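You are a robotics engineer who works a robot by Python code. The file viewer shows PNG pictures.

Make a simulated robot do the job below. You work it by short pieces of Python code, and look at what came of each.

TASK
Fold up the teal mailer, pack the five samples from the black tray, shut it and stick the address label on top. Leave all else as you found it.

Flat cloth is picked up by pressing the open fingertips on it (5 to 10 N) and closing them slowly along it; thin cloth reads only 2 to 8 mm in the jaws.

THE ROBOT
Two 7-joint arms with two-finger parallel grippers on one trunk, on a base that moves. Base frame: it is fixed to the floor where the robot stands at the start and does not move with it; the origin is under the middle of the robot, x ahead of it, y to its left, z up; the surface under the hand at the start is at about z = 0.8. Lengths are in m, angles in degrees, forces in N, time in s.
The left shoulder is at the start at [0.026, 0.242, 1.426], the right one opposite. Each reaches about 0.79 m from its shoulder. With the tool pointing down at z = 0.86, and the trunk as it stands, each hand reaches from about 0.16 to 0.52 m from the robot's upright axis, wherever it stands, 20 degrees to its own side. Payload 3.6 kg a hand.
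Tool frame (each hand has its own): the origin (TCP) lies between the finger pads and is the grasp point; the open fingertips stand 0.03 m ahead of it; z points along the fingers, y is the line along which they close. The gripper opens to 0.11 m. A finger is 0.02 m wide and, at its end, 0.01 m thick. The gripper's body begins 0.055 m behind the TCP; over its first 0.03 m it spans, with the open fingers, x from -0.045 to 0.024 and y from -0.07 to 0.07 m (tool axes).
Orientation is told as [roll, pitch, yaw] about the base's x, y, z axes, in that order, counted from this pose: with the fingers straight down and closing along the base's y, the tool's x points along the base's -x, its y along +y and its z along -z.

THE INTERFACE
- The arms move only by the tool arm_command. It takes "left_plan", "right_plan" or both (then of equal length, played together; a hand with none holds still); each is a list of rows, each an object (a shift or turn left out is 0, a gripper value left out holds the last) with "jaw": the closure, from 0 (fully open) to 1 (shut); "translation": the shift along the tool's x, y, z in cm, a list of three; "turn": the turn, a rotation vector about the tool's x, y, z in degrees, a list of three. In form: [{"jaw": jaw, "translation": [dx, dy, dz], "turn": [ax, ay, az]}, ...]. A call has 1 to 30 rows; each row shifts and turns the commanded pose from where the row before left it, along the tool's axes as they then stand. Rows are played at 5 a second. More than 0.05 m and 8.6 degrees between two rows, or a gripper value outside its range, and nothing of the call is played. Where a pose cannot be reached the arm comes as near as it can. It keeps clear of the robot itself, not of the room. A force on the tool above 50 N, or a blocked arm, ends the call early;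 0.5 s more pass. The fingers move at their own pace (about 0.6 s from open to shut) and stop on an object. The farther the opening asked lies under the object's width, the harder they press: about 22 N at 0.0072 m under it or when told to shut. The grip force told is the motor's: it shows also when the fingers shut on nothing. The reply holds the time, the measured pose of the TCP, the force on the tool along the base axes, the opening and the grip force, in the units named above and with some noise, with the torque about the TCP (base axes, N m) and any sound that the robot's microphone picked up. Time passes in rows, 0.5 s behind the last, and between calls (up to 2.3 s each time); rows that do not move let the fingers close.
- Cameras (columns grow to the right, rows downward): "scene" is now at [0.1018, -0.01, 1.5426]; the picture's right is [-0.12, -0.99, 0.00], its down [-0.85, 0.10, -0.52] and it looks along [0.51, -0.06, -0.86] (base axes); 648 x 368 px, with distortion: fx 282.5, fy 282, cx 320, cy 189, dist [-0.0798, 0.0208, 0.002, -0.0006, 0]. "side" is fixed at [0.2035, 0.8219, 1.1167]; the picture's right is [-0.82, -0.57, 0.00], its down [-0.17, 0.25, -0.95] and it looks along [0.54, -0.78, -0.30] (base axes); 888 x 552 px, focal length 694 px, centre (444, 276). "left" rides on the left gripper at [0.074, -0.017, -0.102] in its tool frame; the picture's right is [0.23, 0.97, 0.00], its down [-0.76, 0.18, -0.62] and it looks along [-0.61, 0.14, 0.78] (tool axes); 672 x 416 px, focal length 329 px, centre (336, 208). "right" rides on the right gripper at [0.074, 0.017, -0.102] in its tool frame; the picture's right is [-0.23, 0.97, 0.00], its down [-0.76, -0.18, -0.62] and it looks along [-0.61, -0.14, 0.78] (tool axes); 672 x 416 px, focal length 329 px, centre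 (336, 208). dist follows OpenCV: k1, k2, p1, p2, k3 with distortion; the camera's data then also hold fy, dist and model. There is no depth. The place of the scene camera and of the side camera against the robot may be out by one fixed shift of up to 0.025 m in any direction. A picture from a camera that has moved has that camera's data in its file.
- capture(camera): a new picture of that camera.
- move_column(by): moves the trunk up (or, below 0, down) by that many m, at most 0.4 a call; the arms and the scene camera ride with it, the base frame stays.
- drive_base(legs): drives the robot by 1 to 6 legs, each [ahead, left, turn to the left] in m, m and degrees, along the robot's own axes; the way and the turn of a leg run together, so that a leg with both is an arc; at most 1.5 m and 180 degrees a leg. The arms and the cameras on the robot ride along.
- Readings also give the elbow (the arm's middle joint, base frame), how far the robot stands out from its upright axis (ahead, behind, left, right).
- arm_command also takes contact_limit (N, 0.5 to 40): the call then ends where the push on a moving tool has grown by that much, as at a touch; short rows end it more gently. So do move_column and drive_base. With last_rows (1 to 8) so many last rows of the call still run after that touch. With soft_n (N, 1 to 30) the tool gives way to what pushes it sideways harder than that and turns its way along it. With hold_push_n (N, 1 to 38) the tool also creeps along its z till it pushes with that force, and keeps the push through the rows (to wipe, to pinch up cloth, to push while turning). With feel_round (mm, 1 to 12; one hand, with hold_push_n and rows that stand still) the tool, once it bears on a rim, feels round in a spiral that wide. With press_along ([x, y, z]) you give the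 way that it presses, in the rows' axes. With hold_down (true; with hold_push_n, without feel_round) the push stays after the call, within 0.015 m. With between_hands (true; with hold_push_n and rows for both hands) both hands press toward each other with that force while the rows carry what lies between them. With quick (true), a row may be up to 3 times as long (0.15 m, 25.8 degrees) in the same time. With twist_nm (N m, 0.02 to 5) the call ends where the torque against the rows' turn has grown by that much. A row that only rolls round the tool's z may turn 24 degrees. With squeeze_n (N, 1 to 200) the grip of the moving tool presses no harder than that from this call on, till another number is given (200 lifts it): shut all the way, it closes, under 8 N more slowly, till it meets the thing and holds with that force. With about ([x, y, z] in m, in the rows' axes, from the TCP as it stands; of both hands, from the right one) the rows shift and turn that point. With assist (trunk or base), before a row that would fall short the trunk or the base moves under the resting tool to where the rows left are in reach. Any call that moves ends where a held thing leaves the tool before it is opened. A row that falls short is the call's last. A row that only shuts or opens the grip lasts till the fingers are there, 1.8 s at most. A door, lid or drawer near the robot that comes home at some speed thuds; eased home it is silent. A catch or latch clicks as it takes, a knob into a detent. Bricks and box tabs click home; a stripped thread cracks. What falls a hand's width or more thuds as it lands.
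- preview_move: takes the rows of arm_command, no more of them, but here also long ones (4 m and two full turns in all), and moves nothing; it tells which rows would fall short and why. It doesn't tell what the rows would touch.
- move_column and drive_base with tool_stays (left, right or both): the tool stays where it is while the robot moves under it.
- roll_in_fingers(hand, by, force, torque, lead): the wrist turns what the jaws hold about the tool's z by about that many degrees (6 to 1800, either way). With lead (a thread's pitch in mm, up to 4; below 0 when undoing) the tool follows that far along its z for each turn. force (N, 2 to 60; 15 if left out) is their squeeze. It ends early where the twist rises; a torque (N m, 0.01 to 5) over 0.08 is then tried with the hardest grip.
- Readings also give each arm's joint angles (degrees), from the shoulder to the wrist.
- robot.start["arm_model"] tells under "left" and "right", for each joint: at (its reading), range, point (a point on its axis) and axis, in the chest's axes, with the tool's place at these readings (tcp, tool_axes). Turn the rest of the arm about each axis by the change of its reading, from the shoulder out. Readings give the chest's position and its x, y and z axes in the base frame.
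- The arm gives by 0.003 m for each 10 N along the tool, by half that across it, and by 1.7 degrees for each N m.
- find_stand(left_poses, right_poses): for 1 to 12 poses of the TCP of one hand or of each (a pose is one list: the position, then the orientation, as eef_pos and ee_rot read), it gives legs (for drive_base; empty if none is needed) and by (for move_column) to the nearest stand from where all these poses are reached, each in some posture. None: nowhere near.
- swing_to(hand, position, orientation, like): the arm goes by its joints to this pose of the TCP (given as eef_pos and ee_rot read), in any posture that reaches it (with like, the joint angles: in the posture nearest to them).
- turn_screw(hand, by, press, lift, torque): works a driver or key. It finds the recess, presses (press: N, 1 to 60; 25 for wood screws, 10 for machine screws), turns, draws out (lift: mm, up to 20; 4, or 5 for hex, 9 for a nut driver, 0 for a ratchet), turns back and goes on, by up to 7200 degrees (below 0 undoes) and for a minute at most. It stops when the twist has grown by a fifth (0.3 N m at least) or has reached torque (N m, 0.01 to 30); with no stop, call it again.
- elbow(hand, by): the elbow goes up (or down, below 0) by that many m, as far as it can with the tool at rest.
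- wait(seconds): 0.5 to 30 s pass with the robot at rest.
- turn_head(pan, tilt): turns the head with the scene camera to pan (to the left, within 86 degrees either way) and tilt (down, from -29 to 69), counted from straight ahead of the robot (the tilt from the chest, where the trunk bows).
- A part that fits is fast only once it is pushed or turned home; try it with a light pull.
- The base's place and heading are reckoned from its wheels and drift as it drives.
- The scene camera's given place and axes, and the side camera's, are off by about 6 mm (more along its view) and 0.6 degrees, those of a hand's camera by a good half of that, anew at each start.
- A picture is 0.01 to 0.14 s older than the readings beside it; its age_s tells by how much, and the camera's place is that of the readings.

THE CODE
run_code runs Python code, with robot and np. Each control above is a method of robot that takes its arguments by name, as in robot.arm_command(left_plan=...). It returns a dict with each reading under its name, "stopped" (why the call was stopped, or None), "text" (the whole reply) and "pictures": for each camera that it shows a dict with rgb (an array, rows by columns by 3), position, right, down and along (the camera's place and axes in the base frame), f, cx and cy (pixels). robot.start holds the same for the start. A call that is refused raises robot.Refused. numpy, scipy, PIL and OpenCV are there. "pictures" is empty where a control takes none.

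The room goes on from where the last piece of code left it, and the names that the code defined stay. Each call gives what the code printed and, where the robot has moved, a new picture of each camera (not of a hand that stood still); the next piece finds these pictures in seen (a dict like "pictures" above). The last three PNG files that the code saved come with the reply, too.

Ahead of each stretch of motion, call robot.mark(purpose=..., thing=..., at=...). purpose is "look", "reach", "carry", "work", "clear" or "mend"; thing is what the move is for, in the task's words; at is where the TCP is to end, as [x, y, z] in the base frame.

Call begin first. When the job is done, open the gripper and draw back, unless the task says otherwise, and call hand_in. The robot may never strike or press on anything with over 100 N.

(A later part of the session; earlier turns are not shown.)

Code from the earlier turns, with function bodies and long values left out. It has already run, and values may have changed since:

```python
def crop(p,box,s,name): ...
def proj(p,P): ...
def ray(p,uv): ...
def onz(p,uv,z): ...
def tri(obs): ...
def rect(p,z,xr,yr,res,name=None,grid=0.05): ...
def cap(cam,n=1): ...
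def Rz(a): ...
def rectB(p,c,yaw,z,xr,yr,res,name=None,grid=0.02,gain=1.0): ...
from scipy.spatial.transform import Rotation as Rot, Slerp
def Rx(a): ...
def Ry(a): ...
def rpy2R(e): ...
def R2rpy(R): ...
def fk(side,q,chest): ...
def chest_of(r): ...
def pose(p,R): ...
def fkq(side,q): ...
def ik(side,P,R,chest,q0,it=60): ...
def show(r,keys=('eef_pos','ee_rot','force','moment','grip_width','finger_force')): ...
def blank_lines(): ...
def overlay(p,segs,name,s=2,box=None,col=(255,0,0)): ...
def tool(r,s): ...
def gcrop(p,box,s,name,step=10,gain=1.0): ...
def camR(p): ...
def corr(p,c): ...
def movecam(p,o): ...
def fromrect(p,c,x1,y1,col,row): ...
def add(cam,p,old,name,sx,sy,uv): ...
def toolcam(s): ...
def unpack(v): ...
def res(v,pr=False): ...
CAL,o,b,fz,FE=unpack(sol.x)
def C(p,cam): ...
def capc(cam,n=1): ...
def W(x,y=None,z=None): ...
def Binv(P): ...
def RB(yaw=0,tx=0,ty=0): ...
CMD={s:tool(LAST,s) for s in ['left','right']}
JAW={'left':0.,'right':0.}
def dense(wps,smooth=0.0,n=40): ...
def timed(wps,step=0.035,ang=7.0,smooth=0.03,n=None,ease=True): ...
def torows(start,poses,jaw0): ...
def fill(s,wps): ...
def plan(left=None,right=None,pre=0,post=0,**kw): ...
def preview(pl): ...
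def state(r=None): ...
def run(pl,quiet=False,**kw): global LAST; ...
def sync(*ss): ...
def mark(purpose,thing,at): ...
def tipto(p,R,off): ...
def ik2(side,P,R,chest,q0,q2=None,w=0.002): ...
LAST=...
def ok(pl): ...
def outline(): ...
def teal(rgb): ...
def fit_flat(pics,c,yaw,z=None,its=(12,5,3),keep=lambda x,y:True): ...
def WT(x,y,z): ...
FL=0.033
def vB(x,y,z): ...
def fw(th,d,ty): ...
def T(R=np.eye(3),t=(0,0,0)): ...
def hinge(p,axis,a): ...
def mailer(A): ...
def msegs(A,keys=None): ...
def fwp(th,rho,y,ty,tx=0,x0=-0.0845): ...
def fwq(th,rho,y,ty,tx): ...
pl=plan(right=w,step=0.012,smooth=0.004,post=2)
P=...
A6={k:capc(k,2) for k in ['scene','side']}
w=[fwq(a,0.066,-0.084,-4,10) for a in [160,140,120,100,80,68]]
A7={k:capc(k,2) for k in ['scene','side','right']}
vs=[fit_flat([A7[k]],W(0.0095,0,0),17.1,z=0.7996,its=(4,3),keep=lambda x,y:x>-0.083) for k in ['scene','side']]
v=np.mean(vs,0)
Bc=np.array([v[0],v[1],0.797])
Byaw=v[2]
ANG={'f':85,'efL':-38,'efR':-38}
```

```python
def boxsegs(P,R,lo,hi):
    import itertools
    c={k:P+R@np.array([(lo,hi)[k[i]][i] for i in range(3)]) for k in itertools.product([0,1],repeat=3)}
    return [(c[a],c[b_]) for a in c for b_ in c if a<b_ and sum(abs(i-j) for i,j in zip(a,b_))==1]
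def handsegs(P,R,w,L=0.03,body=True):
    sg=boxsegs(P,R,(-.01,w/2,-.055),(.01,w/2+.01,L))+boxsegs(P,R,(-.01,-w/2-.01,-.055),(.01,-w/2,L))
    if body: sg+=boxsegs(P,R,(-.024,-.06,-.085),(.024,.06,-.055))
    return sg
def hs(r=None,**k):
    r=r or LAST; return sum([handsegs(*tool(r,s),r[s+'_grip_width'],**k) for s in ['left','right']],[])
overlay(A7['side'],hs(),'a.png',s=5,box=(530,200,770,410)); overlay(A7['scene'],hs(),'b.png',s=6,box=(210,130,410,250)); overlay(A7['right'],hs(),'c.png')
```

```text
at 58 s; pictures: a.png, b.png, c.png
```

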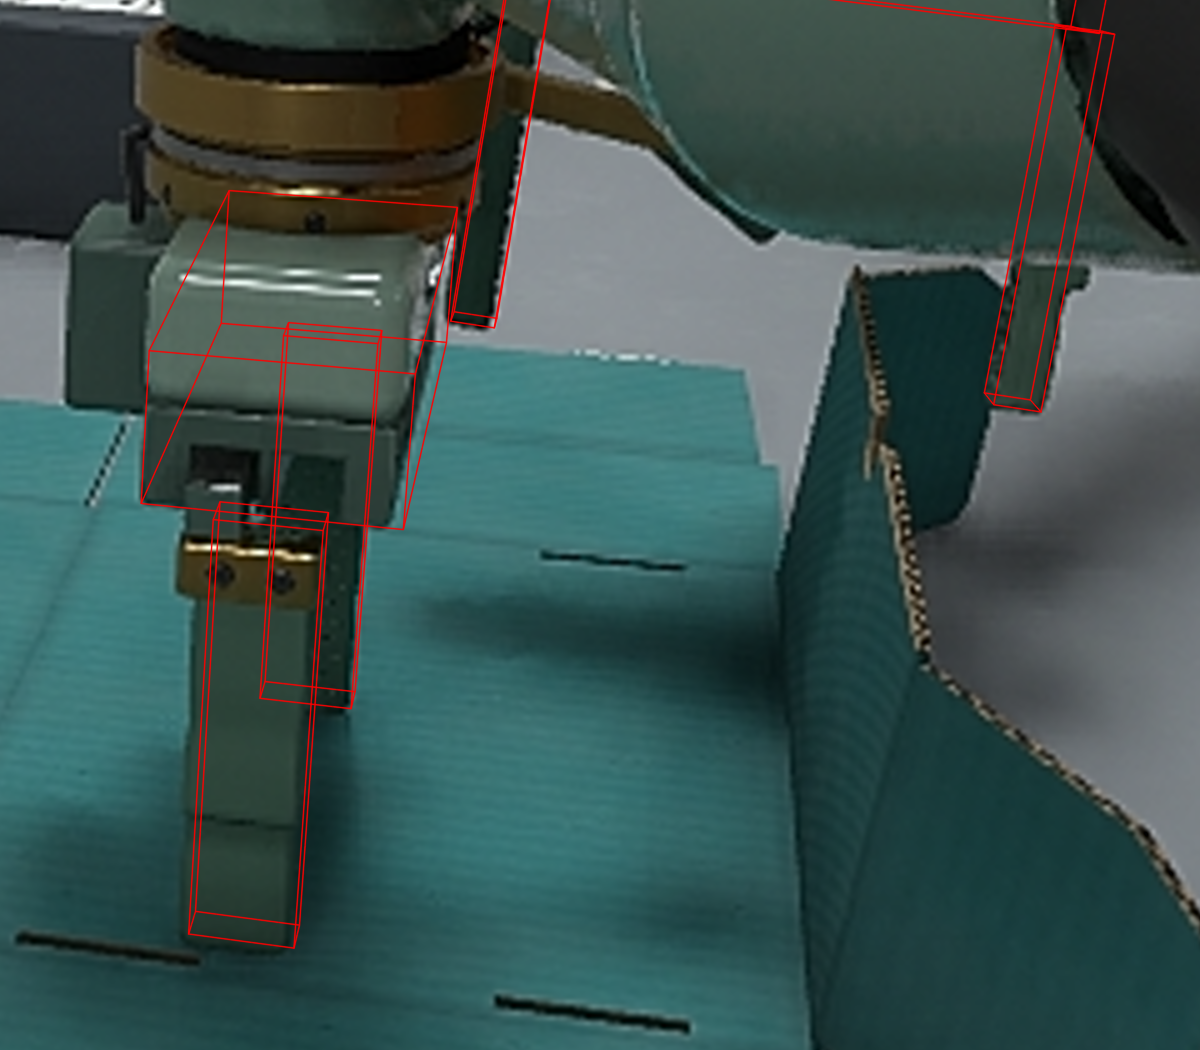

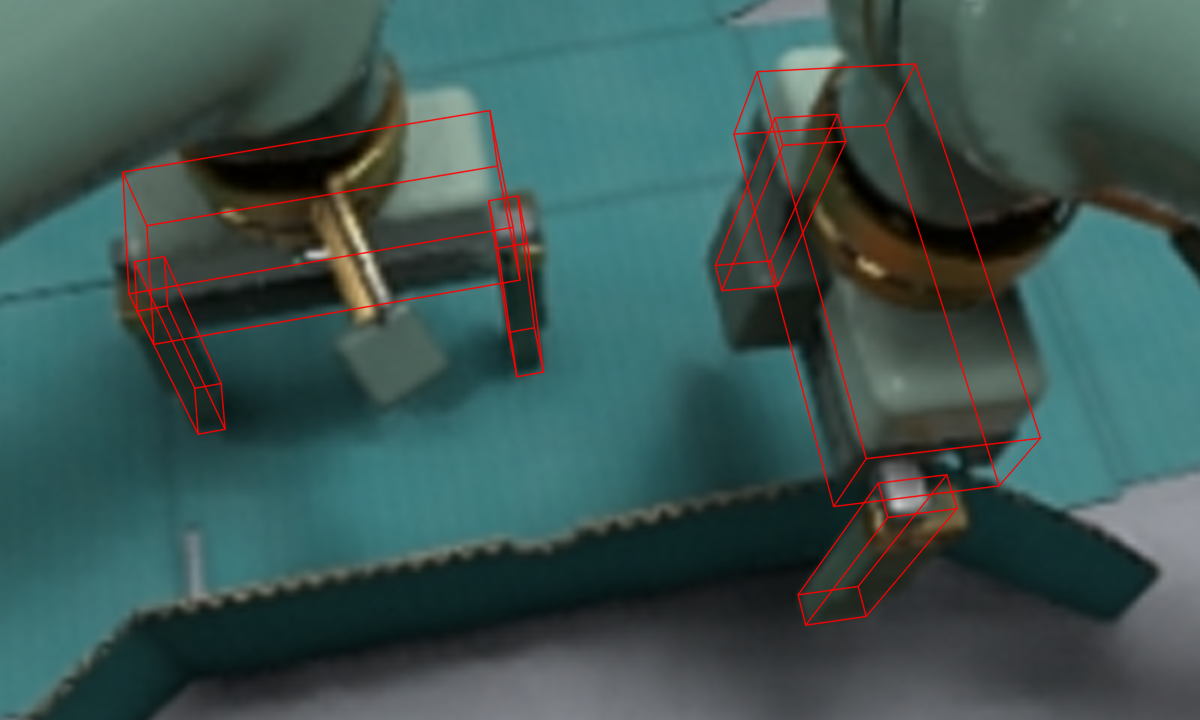

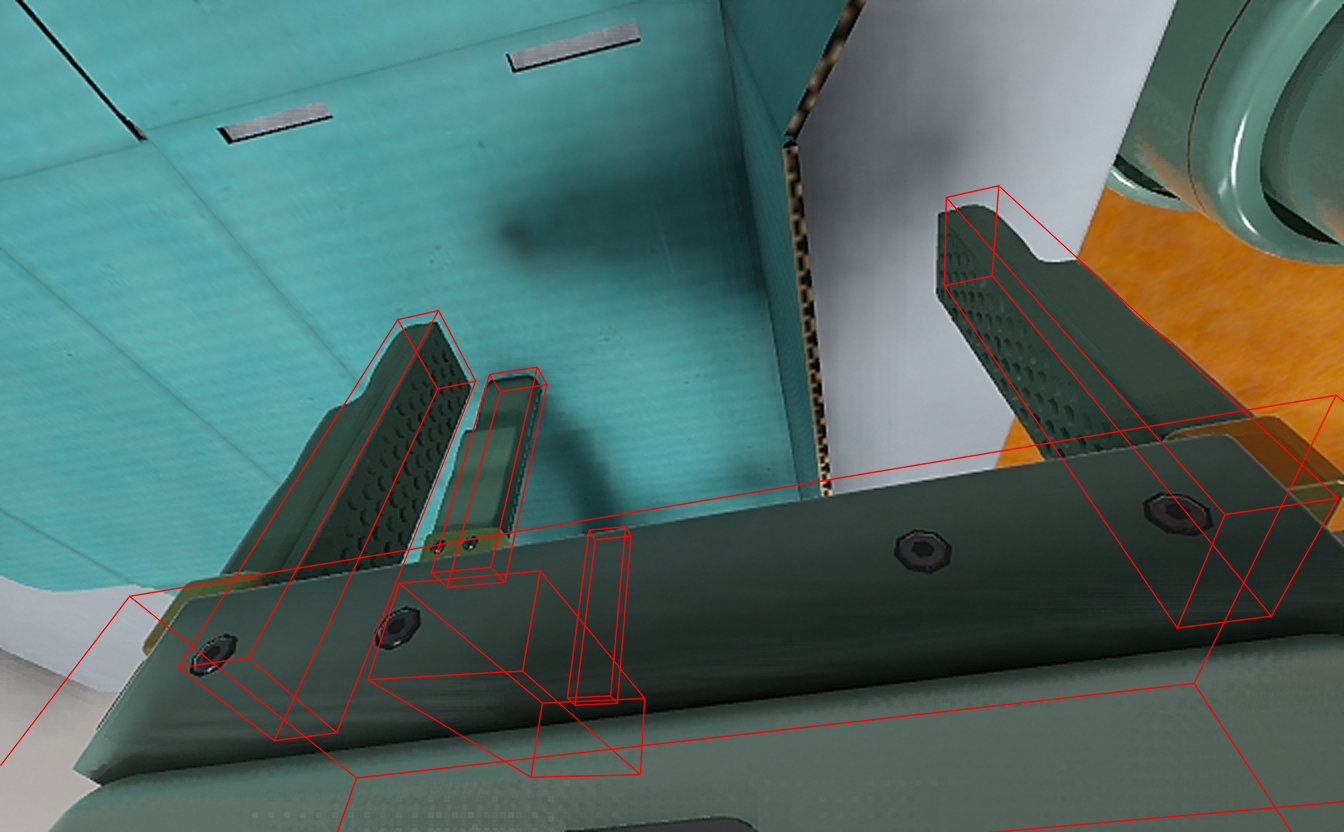

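```python
def capc(cam,n=1):
    p=cap(cam,n)
    if cam in ('left','right'):
        P,R=tool(LAST,cam); q=corr(toolcam(cam),CAL[cam]); p=dict(p); p['position']=P+R@q['position']
        for k in ['right','down','along']: p[k]=R@q[k]
        return p
    return C(p,cam)
def post(x,y,z,R,j=1.0): return (tipto(W(x,y,z),R,[0,0,FL]),R,j)
def earpt(s,t,a,rho):   # s side (+1 left), t wall (-1 front, +1 back), a angle of the post about the ear's crease
    a=np.radians(a); return (t*(0.0865-rho*np.sin(a)), s*(0.1255+rho*np.cos(a)))
Rp=RB(90,6,0)
P,R=CMD['right']
x,y=earpt(-1,-1,-68,0.058)
w1=[(P+vB(-0.012,-0.005,0.036),R,0.0),post(x+0.01,y+0.015,0.10,Rp,0.9),post(x,y,0.075,Rp),post(x,y,0.014,Rp)]
w2=[post(*earpt(-1,-1,a,0.058),0.014,RB(90,6+4*np.clip((a-60)/90,0,1),0)) for a in np.arange(-60,148,12)]+[post(*earpt(-1,-1,149,0.058),0.014,RB(90,10,0))]
pl=plan(right=w1+w2,step=0.02,smooth=0.008)
if ok(pl):
    mark('reach','teal mailer ear',w1[-1][0]); run(plan(right=w1,step=0.028,smooth=0.02),quiet=True)
    mark('work','teal mailer ear',w2[-1][0]); run(plan(right=w2,step=0.014,smooth=0.006,post=1))
```

```text
22 rows: every row is in reach
t 64.3 stopped: None chest [0.0512, 0.052, 1.2486]
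 left  B=[20.4 51.8 36.2] rpy=[-0.   0.1 -0.3] F=[-3.3  1.  16.8] M=[0.12 0.07 0.09] w=0.1096 g=0.1 err=[ 1.8 -0.1  0.4] q=[  51   16  -67   83   83 -111   99]
 right B=[-55.6 -82.4  45.4] rpy=[-0.  -9.5 89.9] F=[ 0.9 -0.9 -1.1] M=[-0.02  0.02  0.02] w=0.0001 g=16.7 err=[ 1.1 -0.9 -1.1] q=[  37   23  -57  102   82 -113    1]
  > right joints allow a turn about the tool's z of: [180.0, -170.0]
at 64 s; pictures: scene, right, side
```

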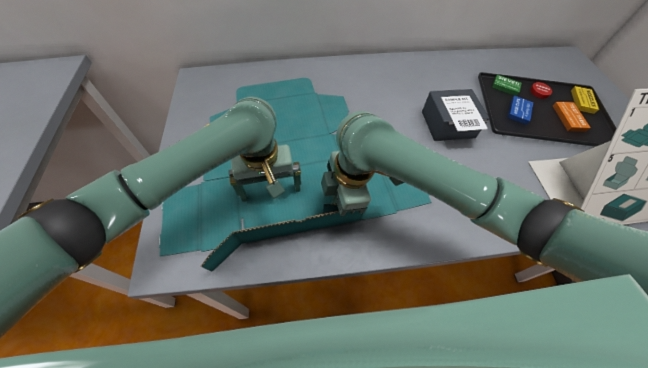

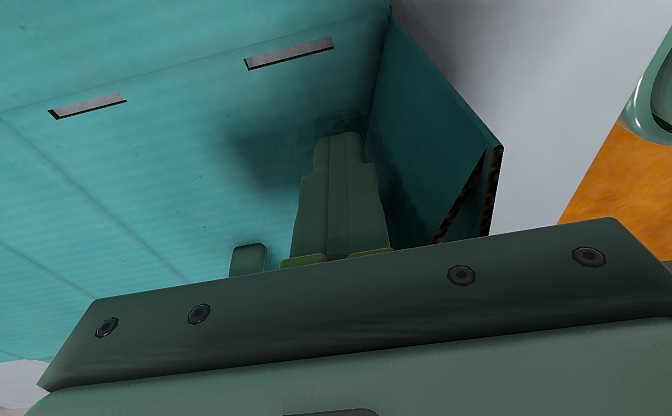

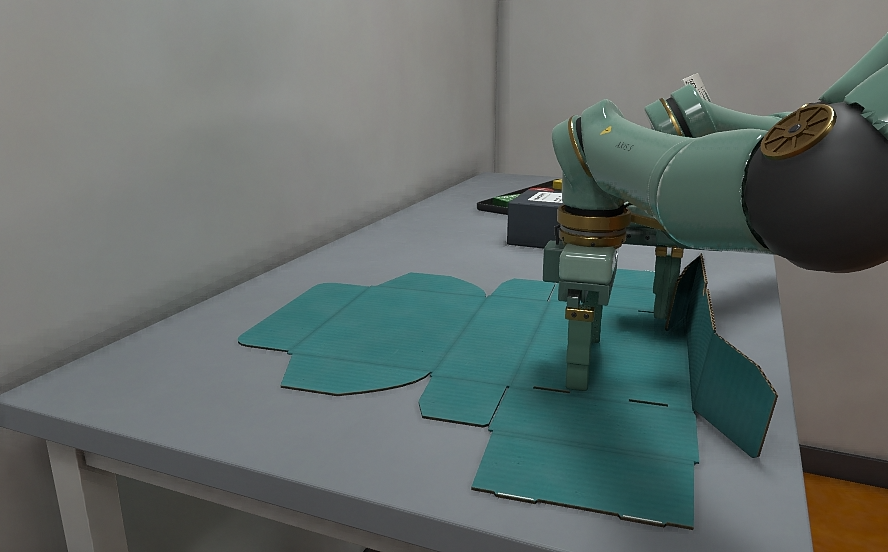

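```python
offL=np.array([0,0.055,FL])
Rl=RB(0,-2.5,0)
pe=tipto(W(0.119,0.2049+0.004,0.004),Rl,offL)
P,R=CMD['left']
Rh=RB(90,8,0)
wl=[(P+vB(0.004,0.004,0.02),None),(pe+vB(-0.005,0,0.016),Rl),(pe,Rl)]
wr=[post(-0.025,-0.066,0.014,Rh),post(-0.008,-0.045,0.013,Rh),post(-0.010,-0.022,0.007,Rh)]
pl=plan(left=wl,right=wr,step=0.025,smooth=0.012)
if ok(pl):
    mark('reach','teal mailer back ear',pe); run(pl,quiet=True)
    mark('work','teal mailer',wr[-1][0]); run(plan(right=[(None,None)],pre=5),hold_push_n=20,hold_down=True)
A8={k:capc(k,2) for k in ['scene','side','left']}
vs=[fit_flat([A8[k]],Bc,Byaw,z=0.7996,its=(6,3),keep=lambda x,y:x>-0.083) for k in ['scene','side']]
v=np.mean(vs,0); print(Binv([v[0],v[1],0.8]))
ANG.update(f=84,efL=-37,efR=80)
overlay(A8['side'],msegs(ANG),'a.png',s=3,box=(400,230,860,540)); overlay(A8['left'],msegs(ANG),'b.png')
```

```text
9 rows: every row is in reach
t 67.8 stopped: None chest [0.0489, 0.0511, 1.2499]
 left  B=[119.4 157.5  37.7] rpy=[-1.2 -0.2  0.4] F=[-4.6 -0.7 13.9] M=[0.79 0.26 0.21] w=0.1098 g=0.0 err=[ 0.4  2.1 -1.7] q=[  56   21  -59   64   83 -102   72]
 right B=[-10.5 -27.6  36.1] rpy=[-0.3 -7.6 90. ] F=[-3.8 -4.7 19.4] M=[-0.29  0.14 -0.02] w=0.0001 g=17.5 err=[-0.5 -1.  -3.6] q=[  44   10  -59   84   78 -111   -3]
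  > right joints allow a turn about the tool's z of: [190.0, -170.0]
fit [ 0.4056  0.1728 11.0566] n 14 rms 0.38
fit [ 0.437   0.1781 11.1911] n 32 rms 1.09
[-0.0123  0.0336  0.003 ]
at 68 s; pictures: scene, right, left, side, a.png, b.png
```

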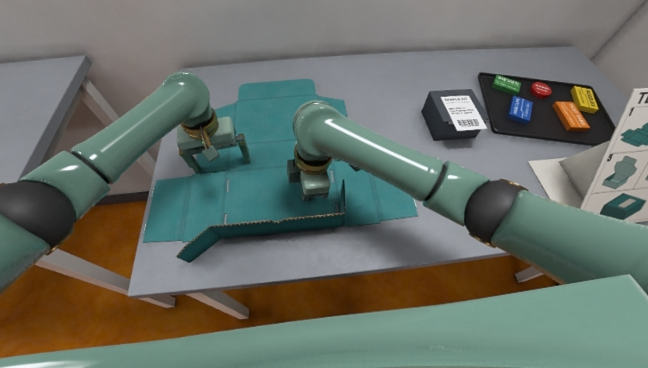

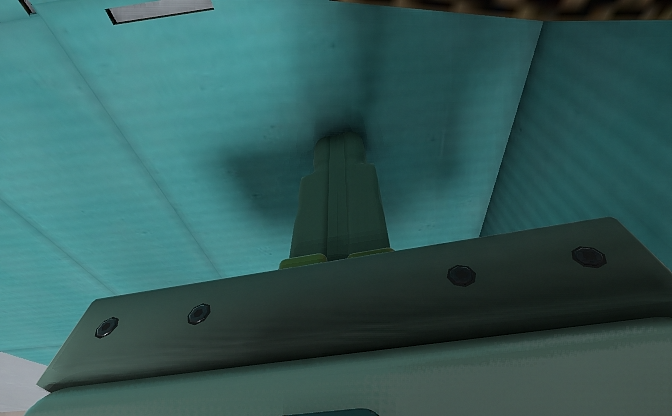

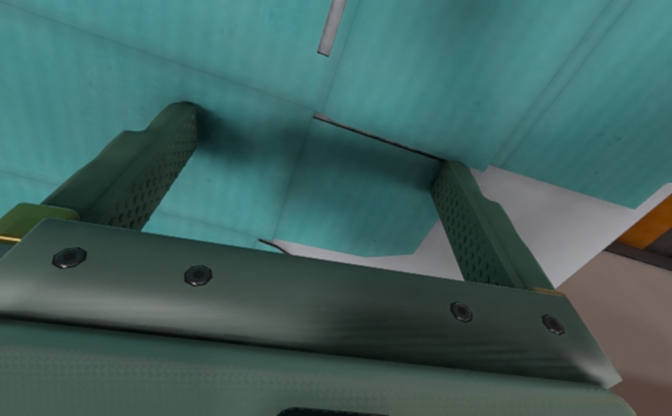

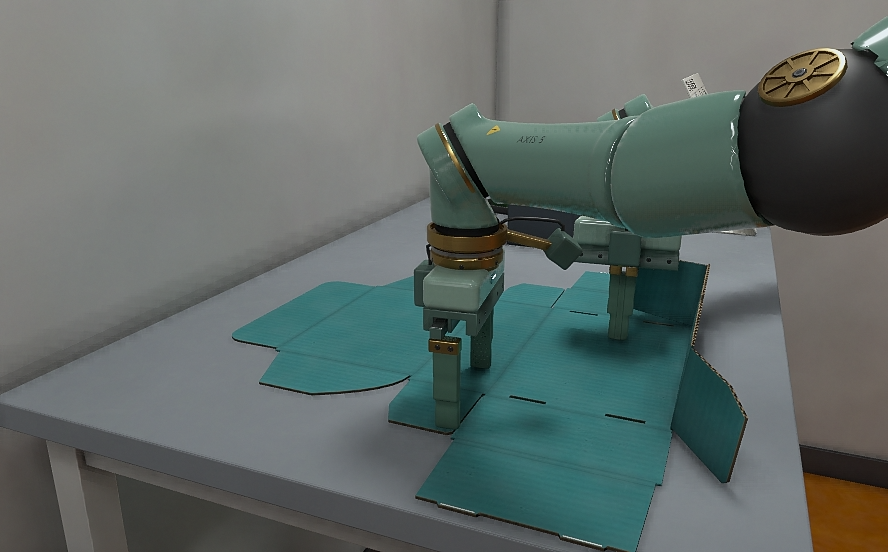

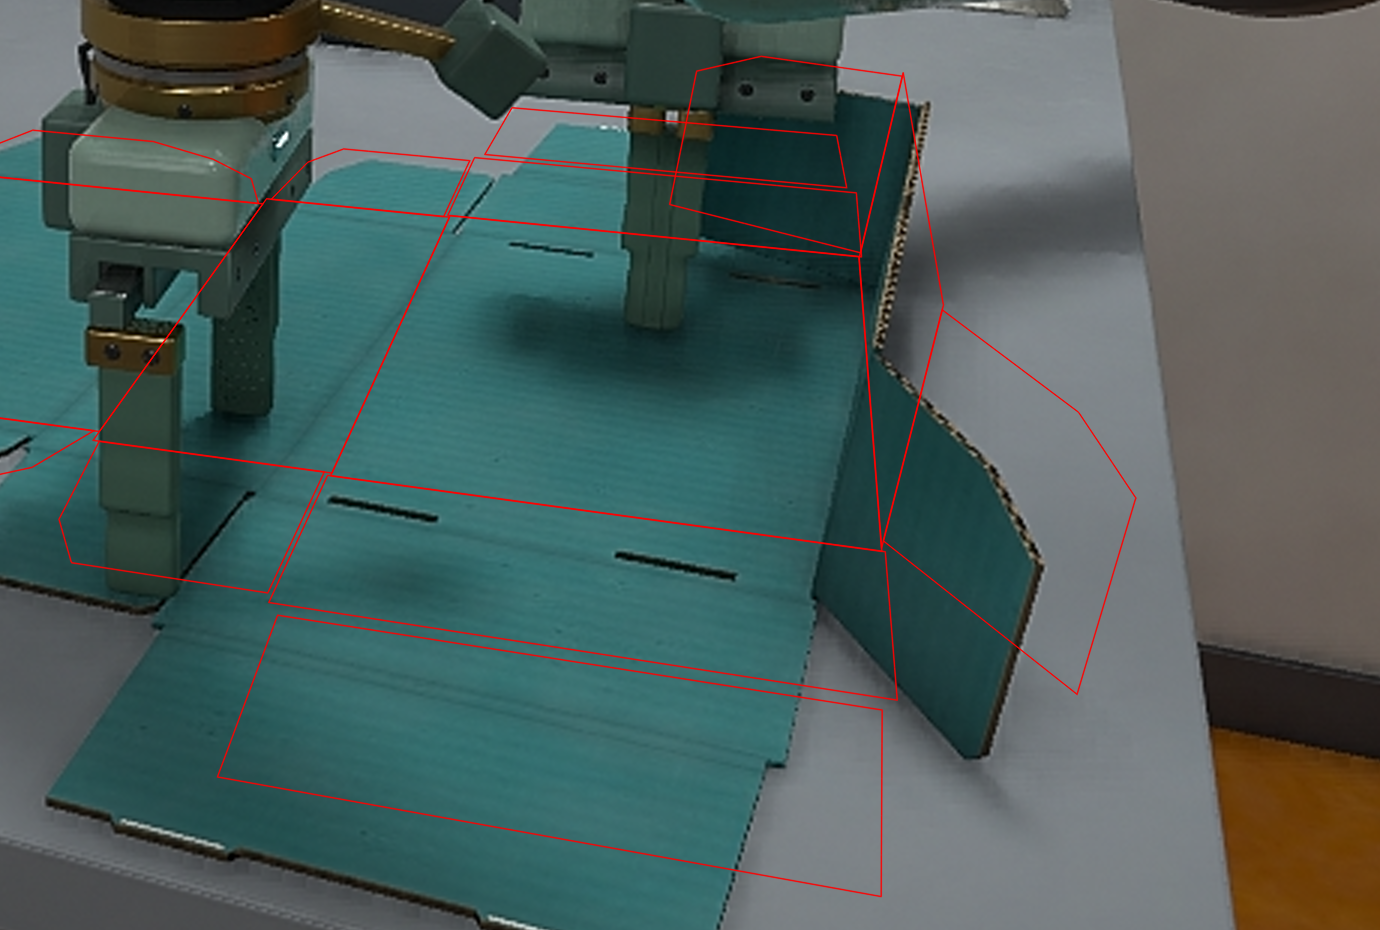

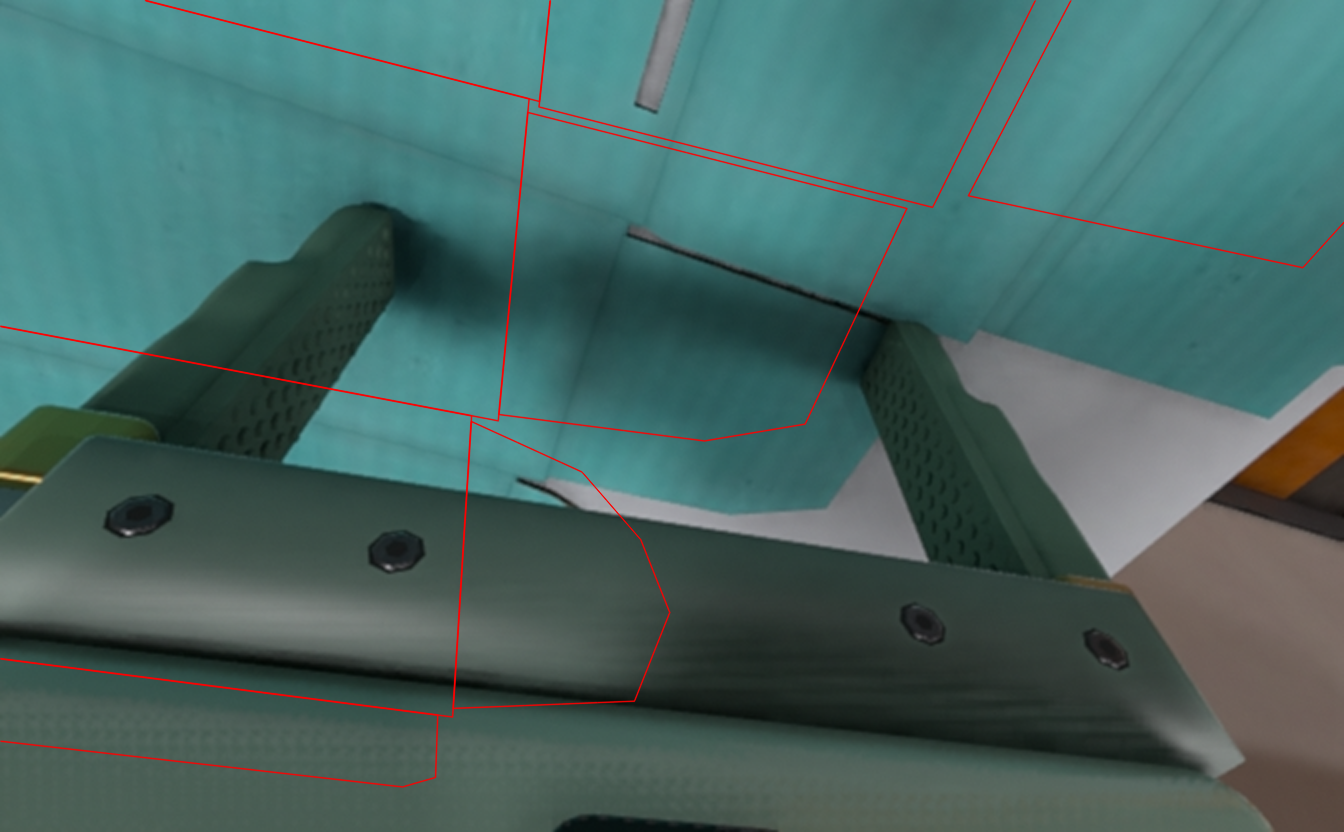

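```python
def sync(*ss):
    for s in ss or ['left','right']:
        P,R=tool(LAST,s); F=R.T@np.array(LAST[s+'_force']); M=np.array(LAST[s+'_moment'])
        F=np.where(np.abs(F)>1.5,F,0)
        CMD[s]=(P-R@(F*np.array([.00015,.00015,.0003])), Rot.from_rotvec(-np.radians(1.7)*M*(np.abs(M)>0.1)).as_matrix()@R)
def run(pl,quiet=False,**kw):
    global LAST
    n=len(next(iter(pl.values()))); k=int(np.ceil(n/30)); m=int(np.ceil(n/k))
    for i in range(0,n,m):
        a={s+'_plan':torows(CMD[s],v[i:i+m],JAW[s]) for s,v in pl.items()}
        r=robot.arm_command(**a,**kw); LAST=r
        for s,v in pl.items():
            e=v[i:i+m][-1]; CMD[s]=(e[0],e[1]); JAW[s]=e[2]
        if r['stopped']: break
    if not quiet or r['stopped']: state(r)
    if r['stopped'] or 'hold_push_n' in kw or 'soft_n' in kw: sync(*pl)
    return r
sync()
vs=[fit_flat([A8[k]],(0.449,0.178),11,z=0.7996,its=(14,8,4,3),keep=lambda x,y:x>-0.083) for k in ['scene','side']]
v=np.mean(vs,0); Bc=np.array([v[0],v[1],0.797]); Byaw=v[2]
state()
overlay(A8['side'],msegs(ANG),'a.png',s=3,box=(400,230,860,550)); overlay(A8['left'],msegs(ANG),'b.png'); overlay(A8['scene'],msegs(ANG),'c.png',s=4,box=(130,60,450,290))
```

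```text
fit [ 0.4383  0.1804 10.9111] n 39 rms 1.5
fit [ 0.438   0.1793 10.7656] n 56 rms 1.02
t 67.8 stopped: None chest [0.0489, 0.0511, 1.2499]
 left  B=[100.1 136.4  37.7] rpy=[-1.2 -0.2  6.7] F=[-4.5 -1.2 13.9] M=[0.76 0.34 0.21] w=0.1098 g=0.0 err=[-0.7  0.   4.2] q=[  56   21  -59   64   83 -102   72]
 right B=[ -8.9 -61.8  36.1] rpy=[-0.3 -7.6 96.3] F=[-3.3 -5.1 19.4] M=[-0.3   0.11 -0.02] w=0.0001 g=17.5 err=[-0.5 -1.2  5.9] q=[  44   10  -59   84   78 -111   -3]
  > right joints allow a turn about the tool's z of: [190.0, -170.0]
at 68 s; pictures: a.png, b.png, c.png
```

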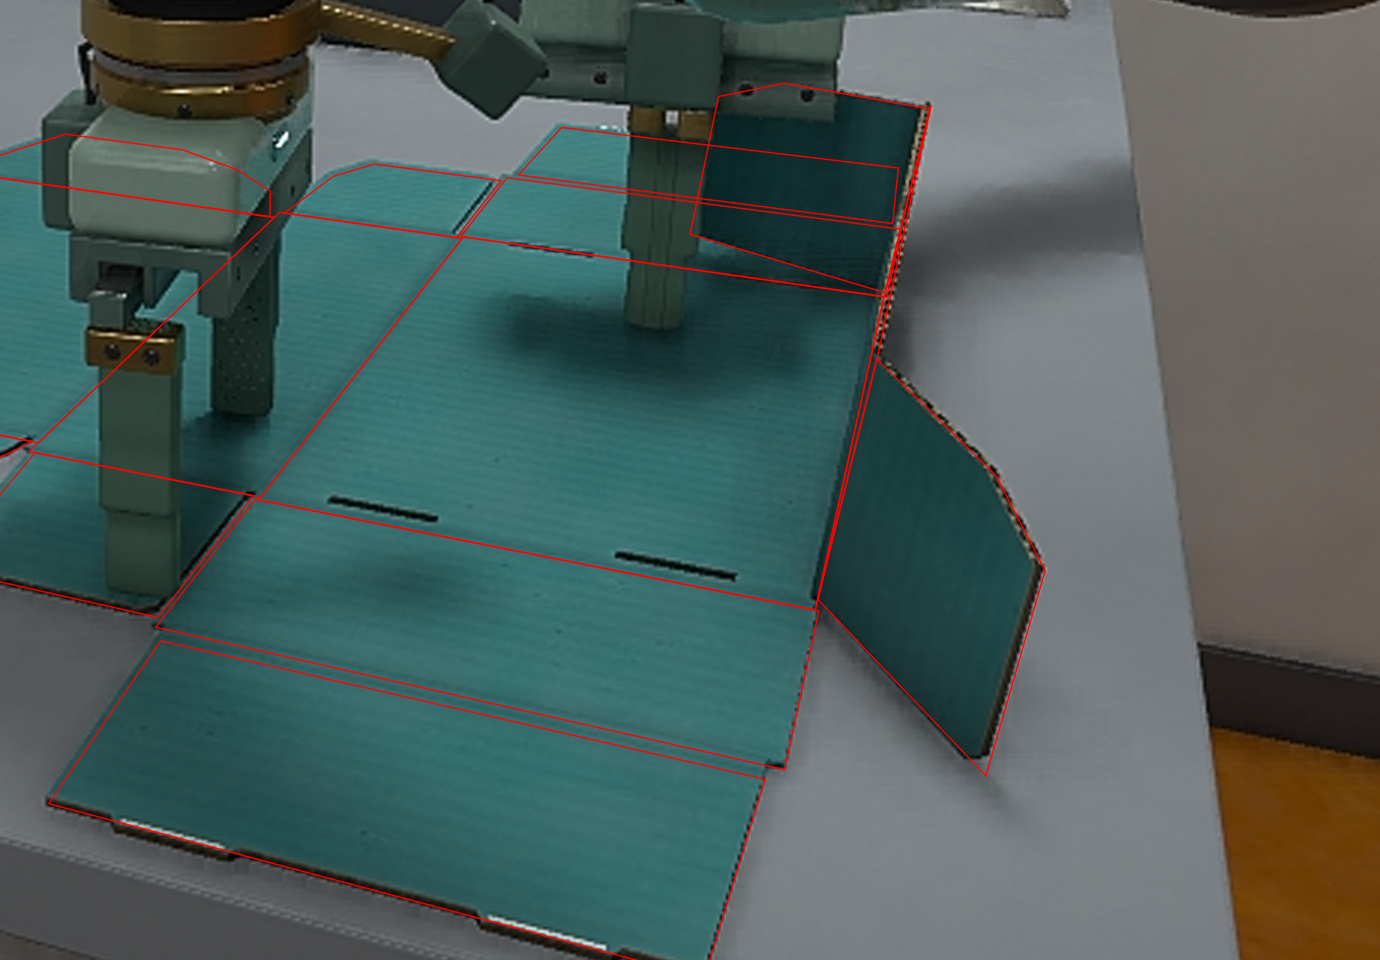

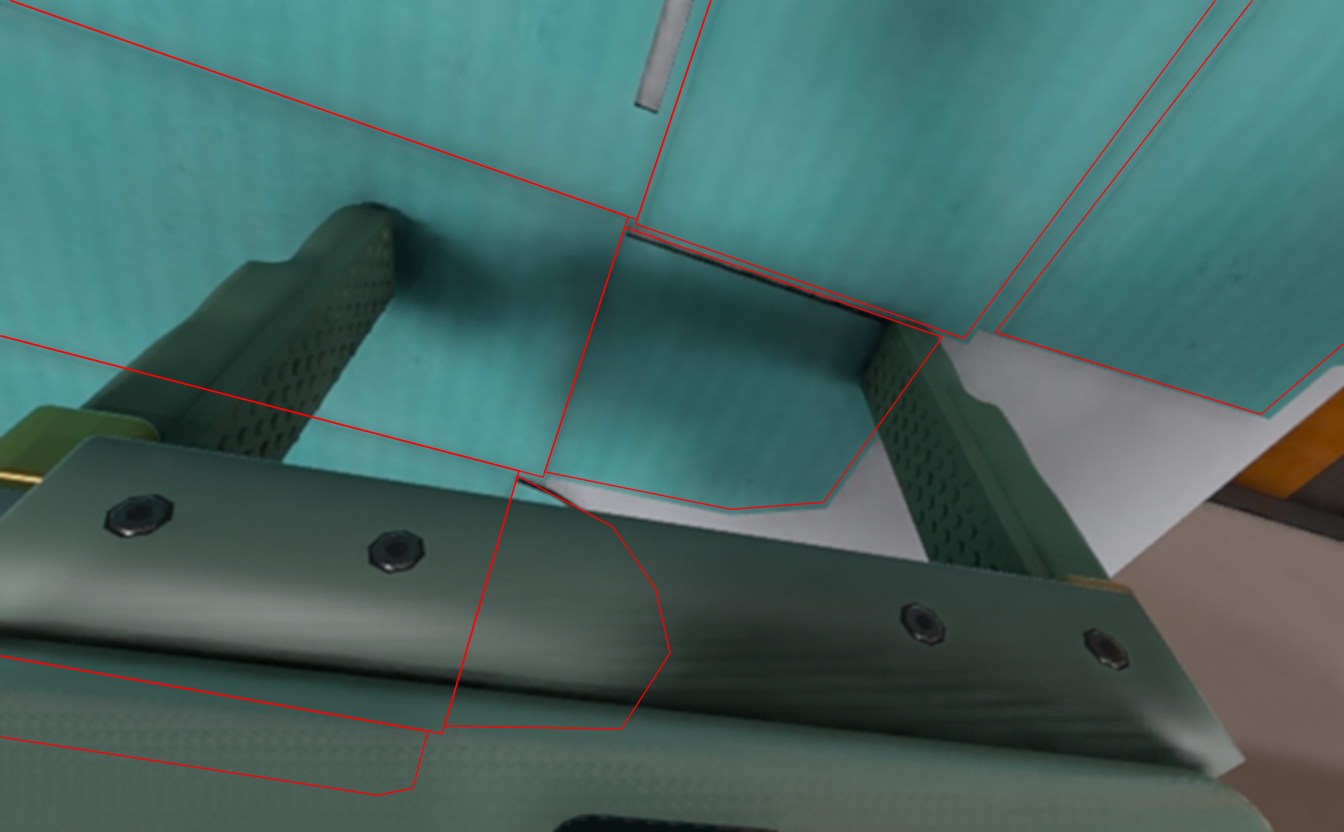

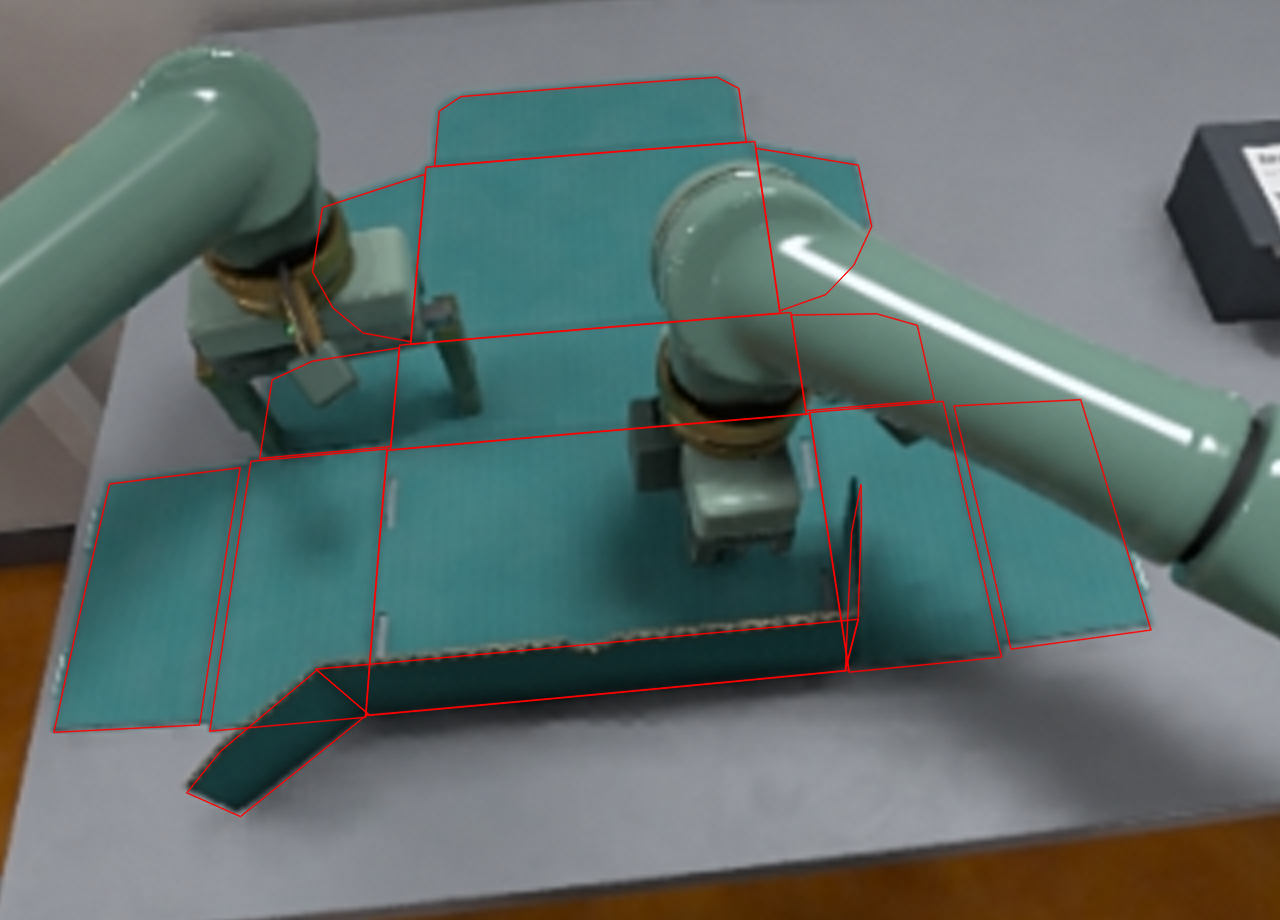

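```python
ANG['efR']=83
Rl=RB(0,-2.5,0)
pe=tipto(W(0.124,0.2049+0.005,0.003),Rl,offL)
P,R=CMD['left']
mark('mend','teal mailer back ear',pe)
pl=plan(left=[(P+[0,0,0.016],None),(pe+vB(0,0,0.012),Rl),(pe,Rl)],step=0.014,smooth=0.004,post=1)
if ok(pl):
    run(pl); P,R=tool(LAST,'left'); print('tip',Binv(P+R@offL))
p=capc('left'); overlay(p,msegs(ANG)+hs(body=False),'a.png')
```

```text
7 rows: every row is in reach
t 70.3 stopped: None chest [0.0516, 0.0511, 1.249]
 left  B=[123.8 156.7  36.5] rpy=[-2.7  0.7  0.4] F=[ 0.1  0.8 -0.7] M=[-0.01 -0.01 -0.03] w=0.1099 g=0.0 err=[-0.2  0.3 -1.9] q=[ 58  18 -57  53  84 -99  56]
 right B=[ -8.7 -61.6  36.1] rpy=[ 0.  -7.7 96.2] F=[-5.4 -4.9 18.9] M=[-0.31  0.1  -0.05] w=0.0001 g=17.6 err=[-0.2 -1.   5.9] q=[  44   10  -59   84   78 -111   -2]
  > left joints allow a turn about the tool's z of: [220.0, -110.0]
tip [0.1231 0.21   0.0009]
at 70 s; pictures: scene, left, side, a.png
```

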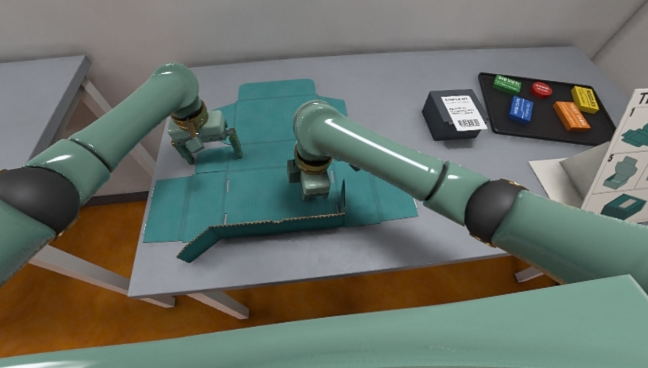

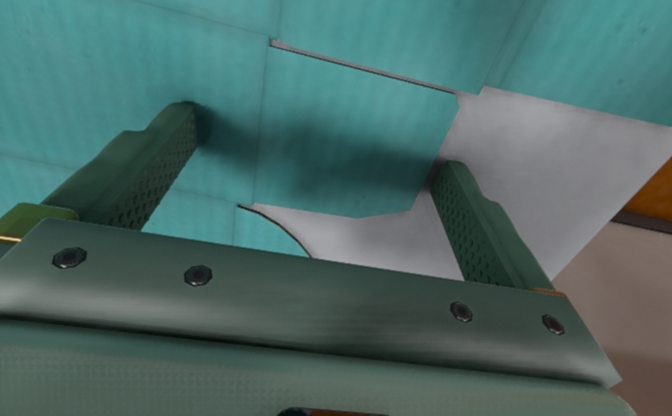

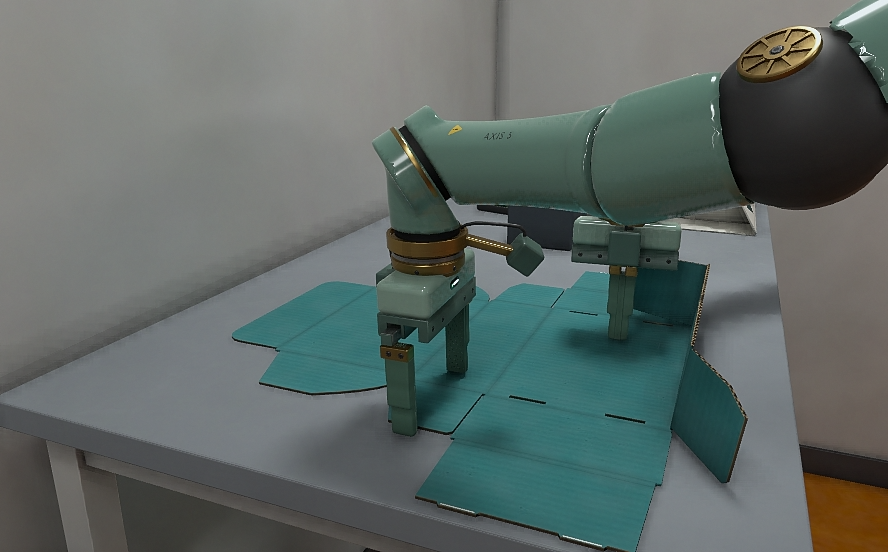

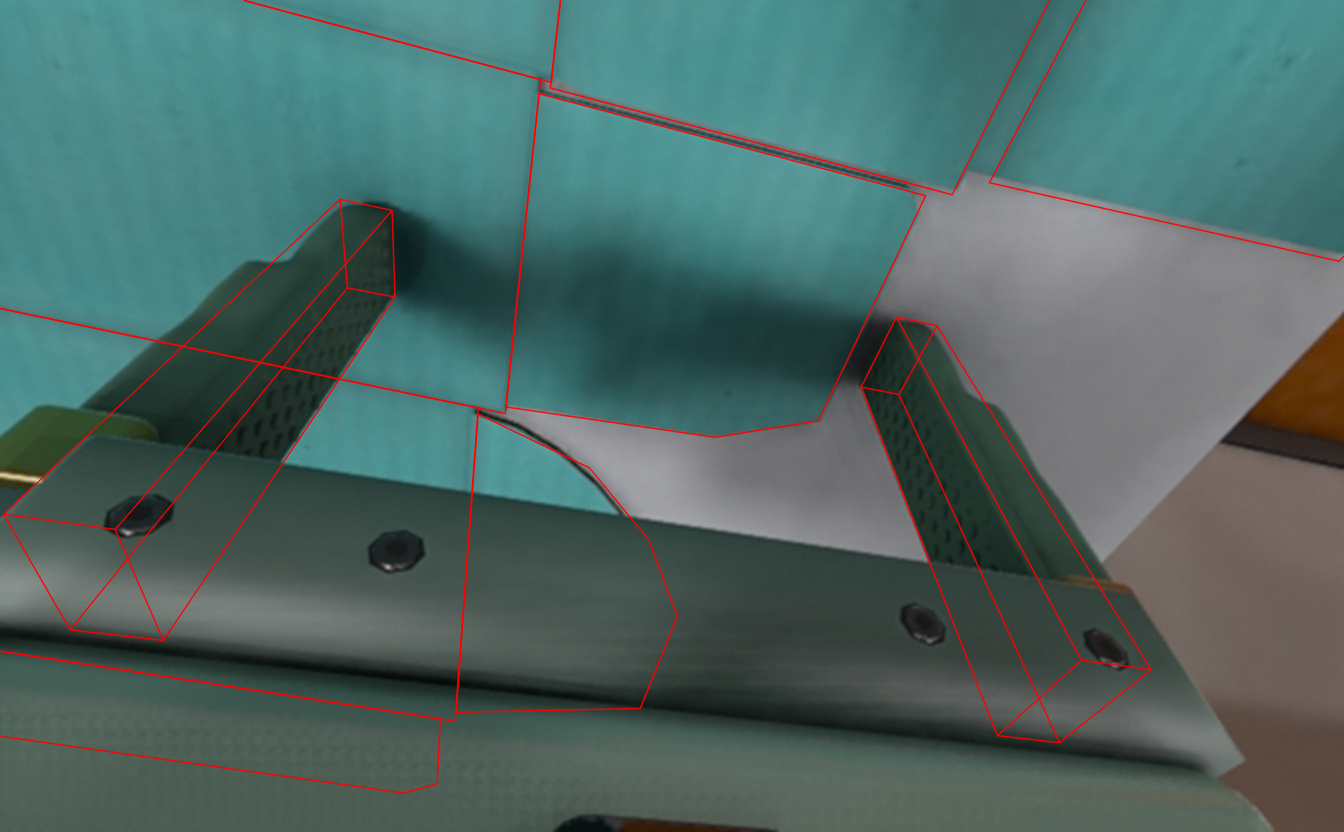

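```python
sync('left'); P,R=CMD['left']
mark('work','teal mailer back ear',P+vB(0,-0.006,-0.001))
r=run(plan(left=[(P+vB(0,-0.002,-0.0013),R),(P+vB(0,-0.0078,-0.0013),R)],step=0.002,smooth=0,ease=False,post=2))
P,R=tool(r,'left'); print('tip',Binv(P+R@offL))
p=capc('left'); gcrop(p,(380,100,500,230),7,'a.png',20,1.8)
```

```text
t 71.7 stopped: None chest [0.0514, 0.0514, 1.249]
 left  B=[123.5 150.6  36.1] rpy=[-2.1  0.5  0.4] F=[-1.   5.2  1. ] M=[0.2  0.01 0.02] w=0.1099 g=0.2 err=[-0.3  1.8  0.9] q=[ 58  18 -57  53  84 -99  57]
 right B=[ -8.6 -61.5  36.1] rpy=[ 0.  -7.6 96.2] F=[-4.4 -6.6 18. ] M=[-0.31  0.17 -0.04] w=0.0001 g=17.2 err=[-0.2 -0.9  5.9] q=[  44   10  -59   84   78 -111   -2]
  > left joints allow a turn about the tool's z of: [230.0, -110.0]
tip [0.1229 0.2044 0.0011]
at 72 s; pictures: scene, left, side, a.png
```

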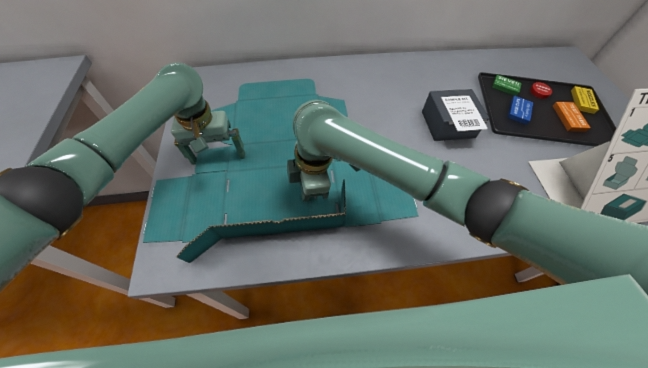

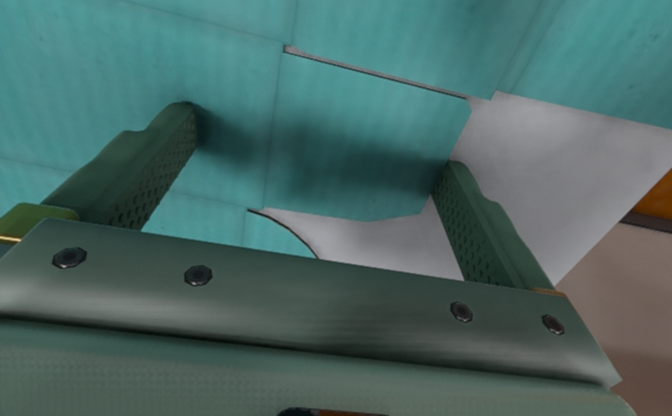

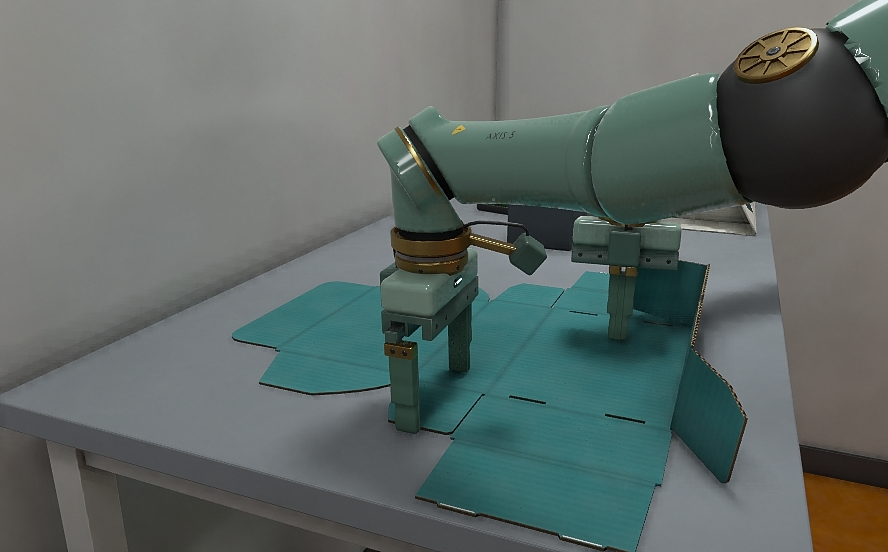

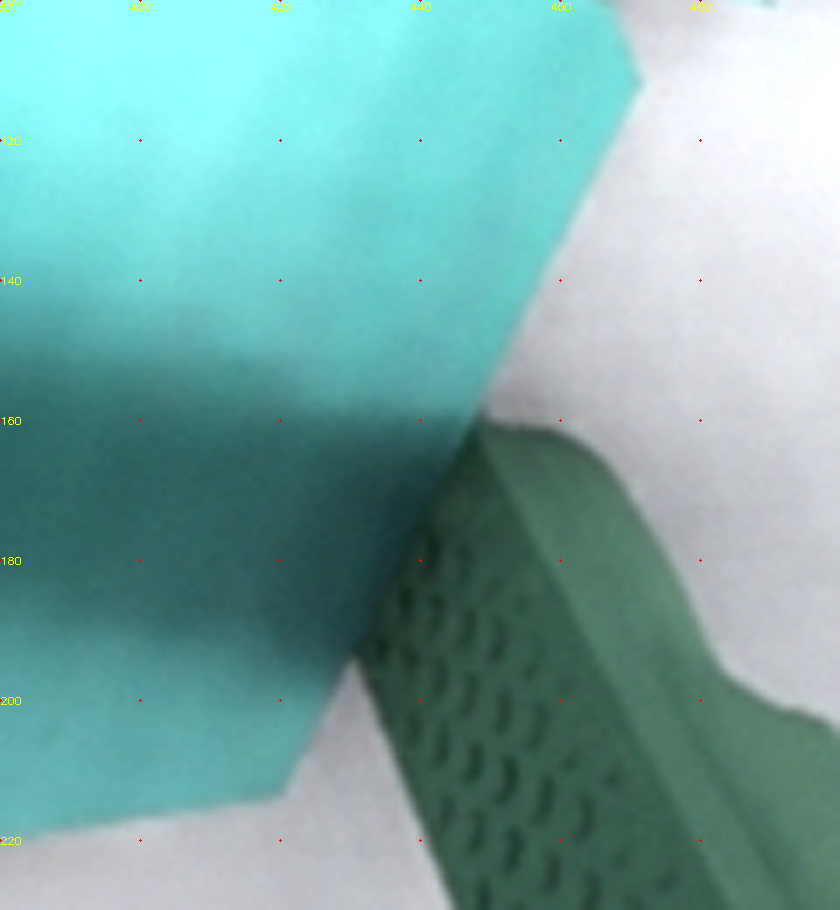

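```python
P,R=CMD['left']; tip0=Binv(P+R@offL); print(tip0)
def el(th,d,tx):
    t=np.radians(th); rho=0.0772
    p=tip0+np.array([0,-rho+(rho-d)*np.cos(t),(rho-d)*np.sin(t)])
    R=RB(0.4,tx,0.5); return (tipto(W(p),R,offL),R,0.)
poses=[el(th,0.0004+0.0008*th/40,-2.7-max(0,th-12)*0.15) for th in [1,3,6,9.5,13,17,21,25,29,33,37,40]]
mark('work','teal mailer back ear',poses[-1][0])
r=run({'left':poses+[poses[-1]]*1})
P,R=tool(r,'left'); print('tip',Binv(P+R@offL))
```

```text
[ 0.1231  0.2022 -0.0004]
t 74.4 stopped: None chest [0.0514, 0.0509, 1.249]
 left  B=[121.8 132.3  86.7] rpy=[-6.6  0.3  0.2] F=[-0.1  0.5  0.2] M=[-0.    0.03  0.04] w=0.1099 g=0.1 err=[-2.  -0.3 -1.2] q=[  60   21  -55   63   91 -107   64]
 right B=[ -8.4 -61.6  36. ] rpy=[ 0.  -7.6 96.2] F=[-4.6 -5.9 21.4] M=[-0.33  0.2  -0.01] w=0.0001 g=16.8 err=[-0.  -0.9  5.8] q=[  44   10  -59   84   78 -111   -2]
  > left joints allow a turn about the tool's z of: [230.0, -100.0]
tip [0.1215 0.1832 0.0476]
at 74 s; pictures: scene, left, side
```

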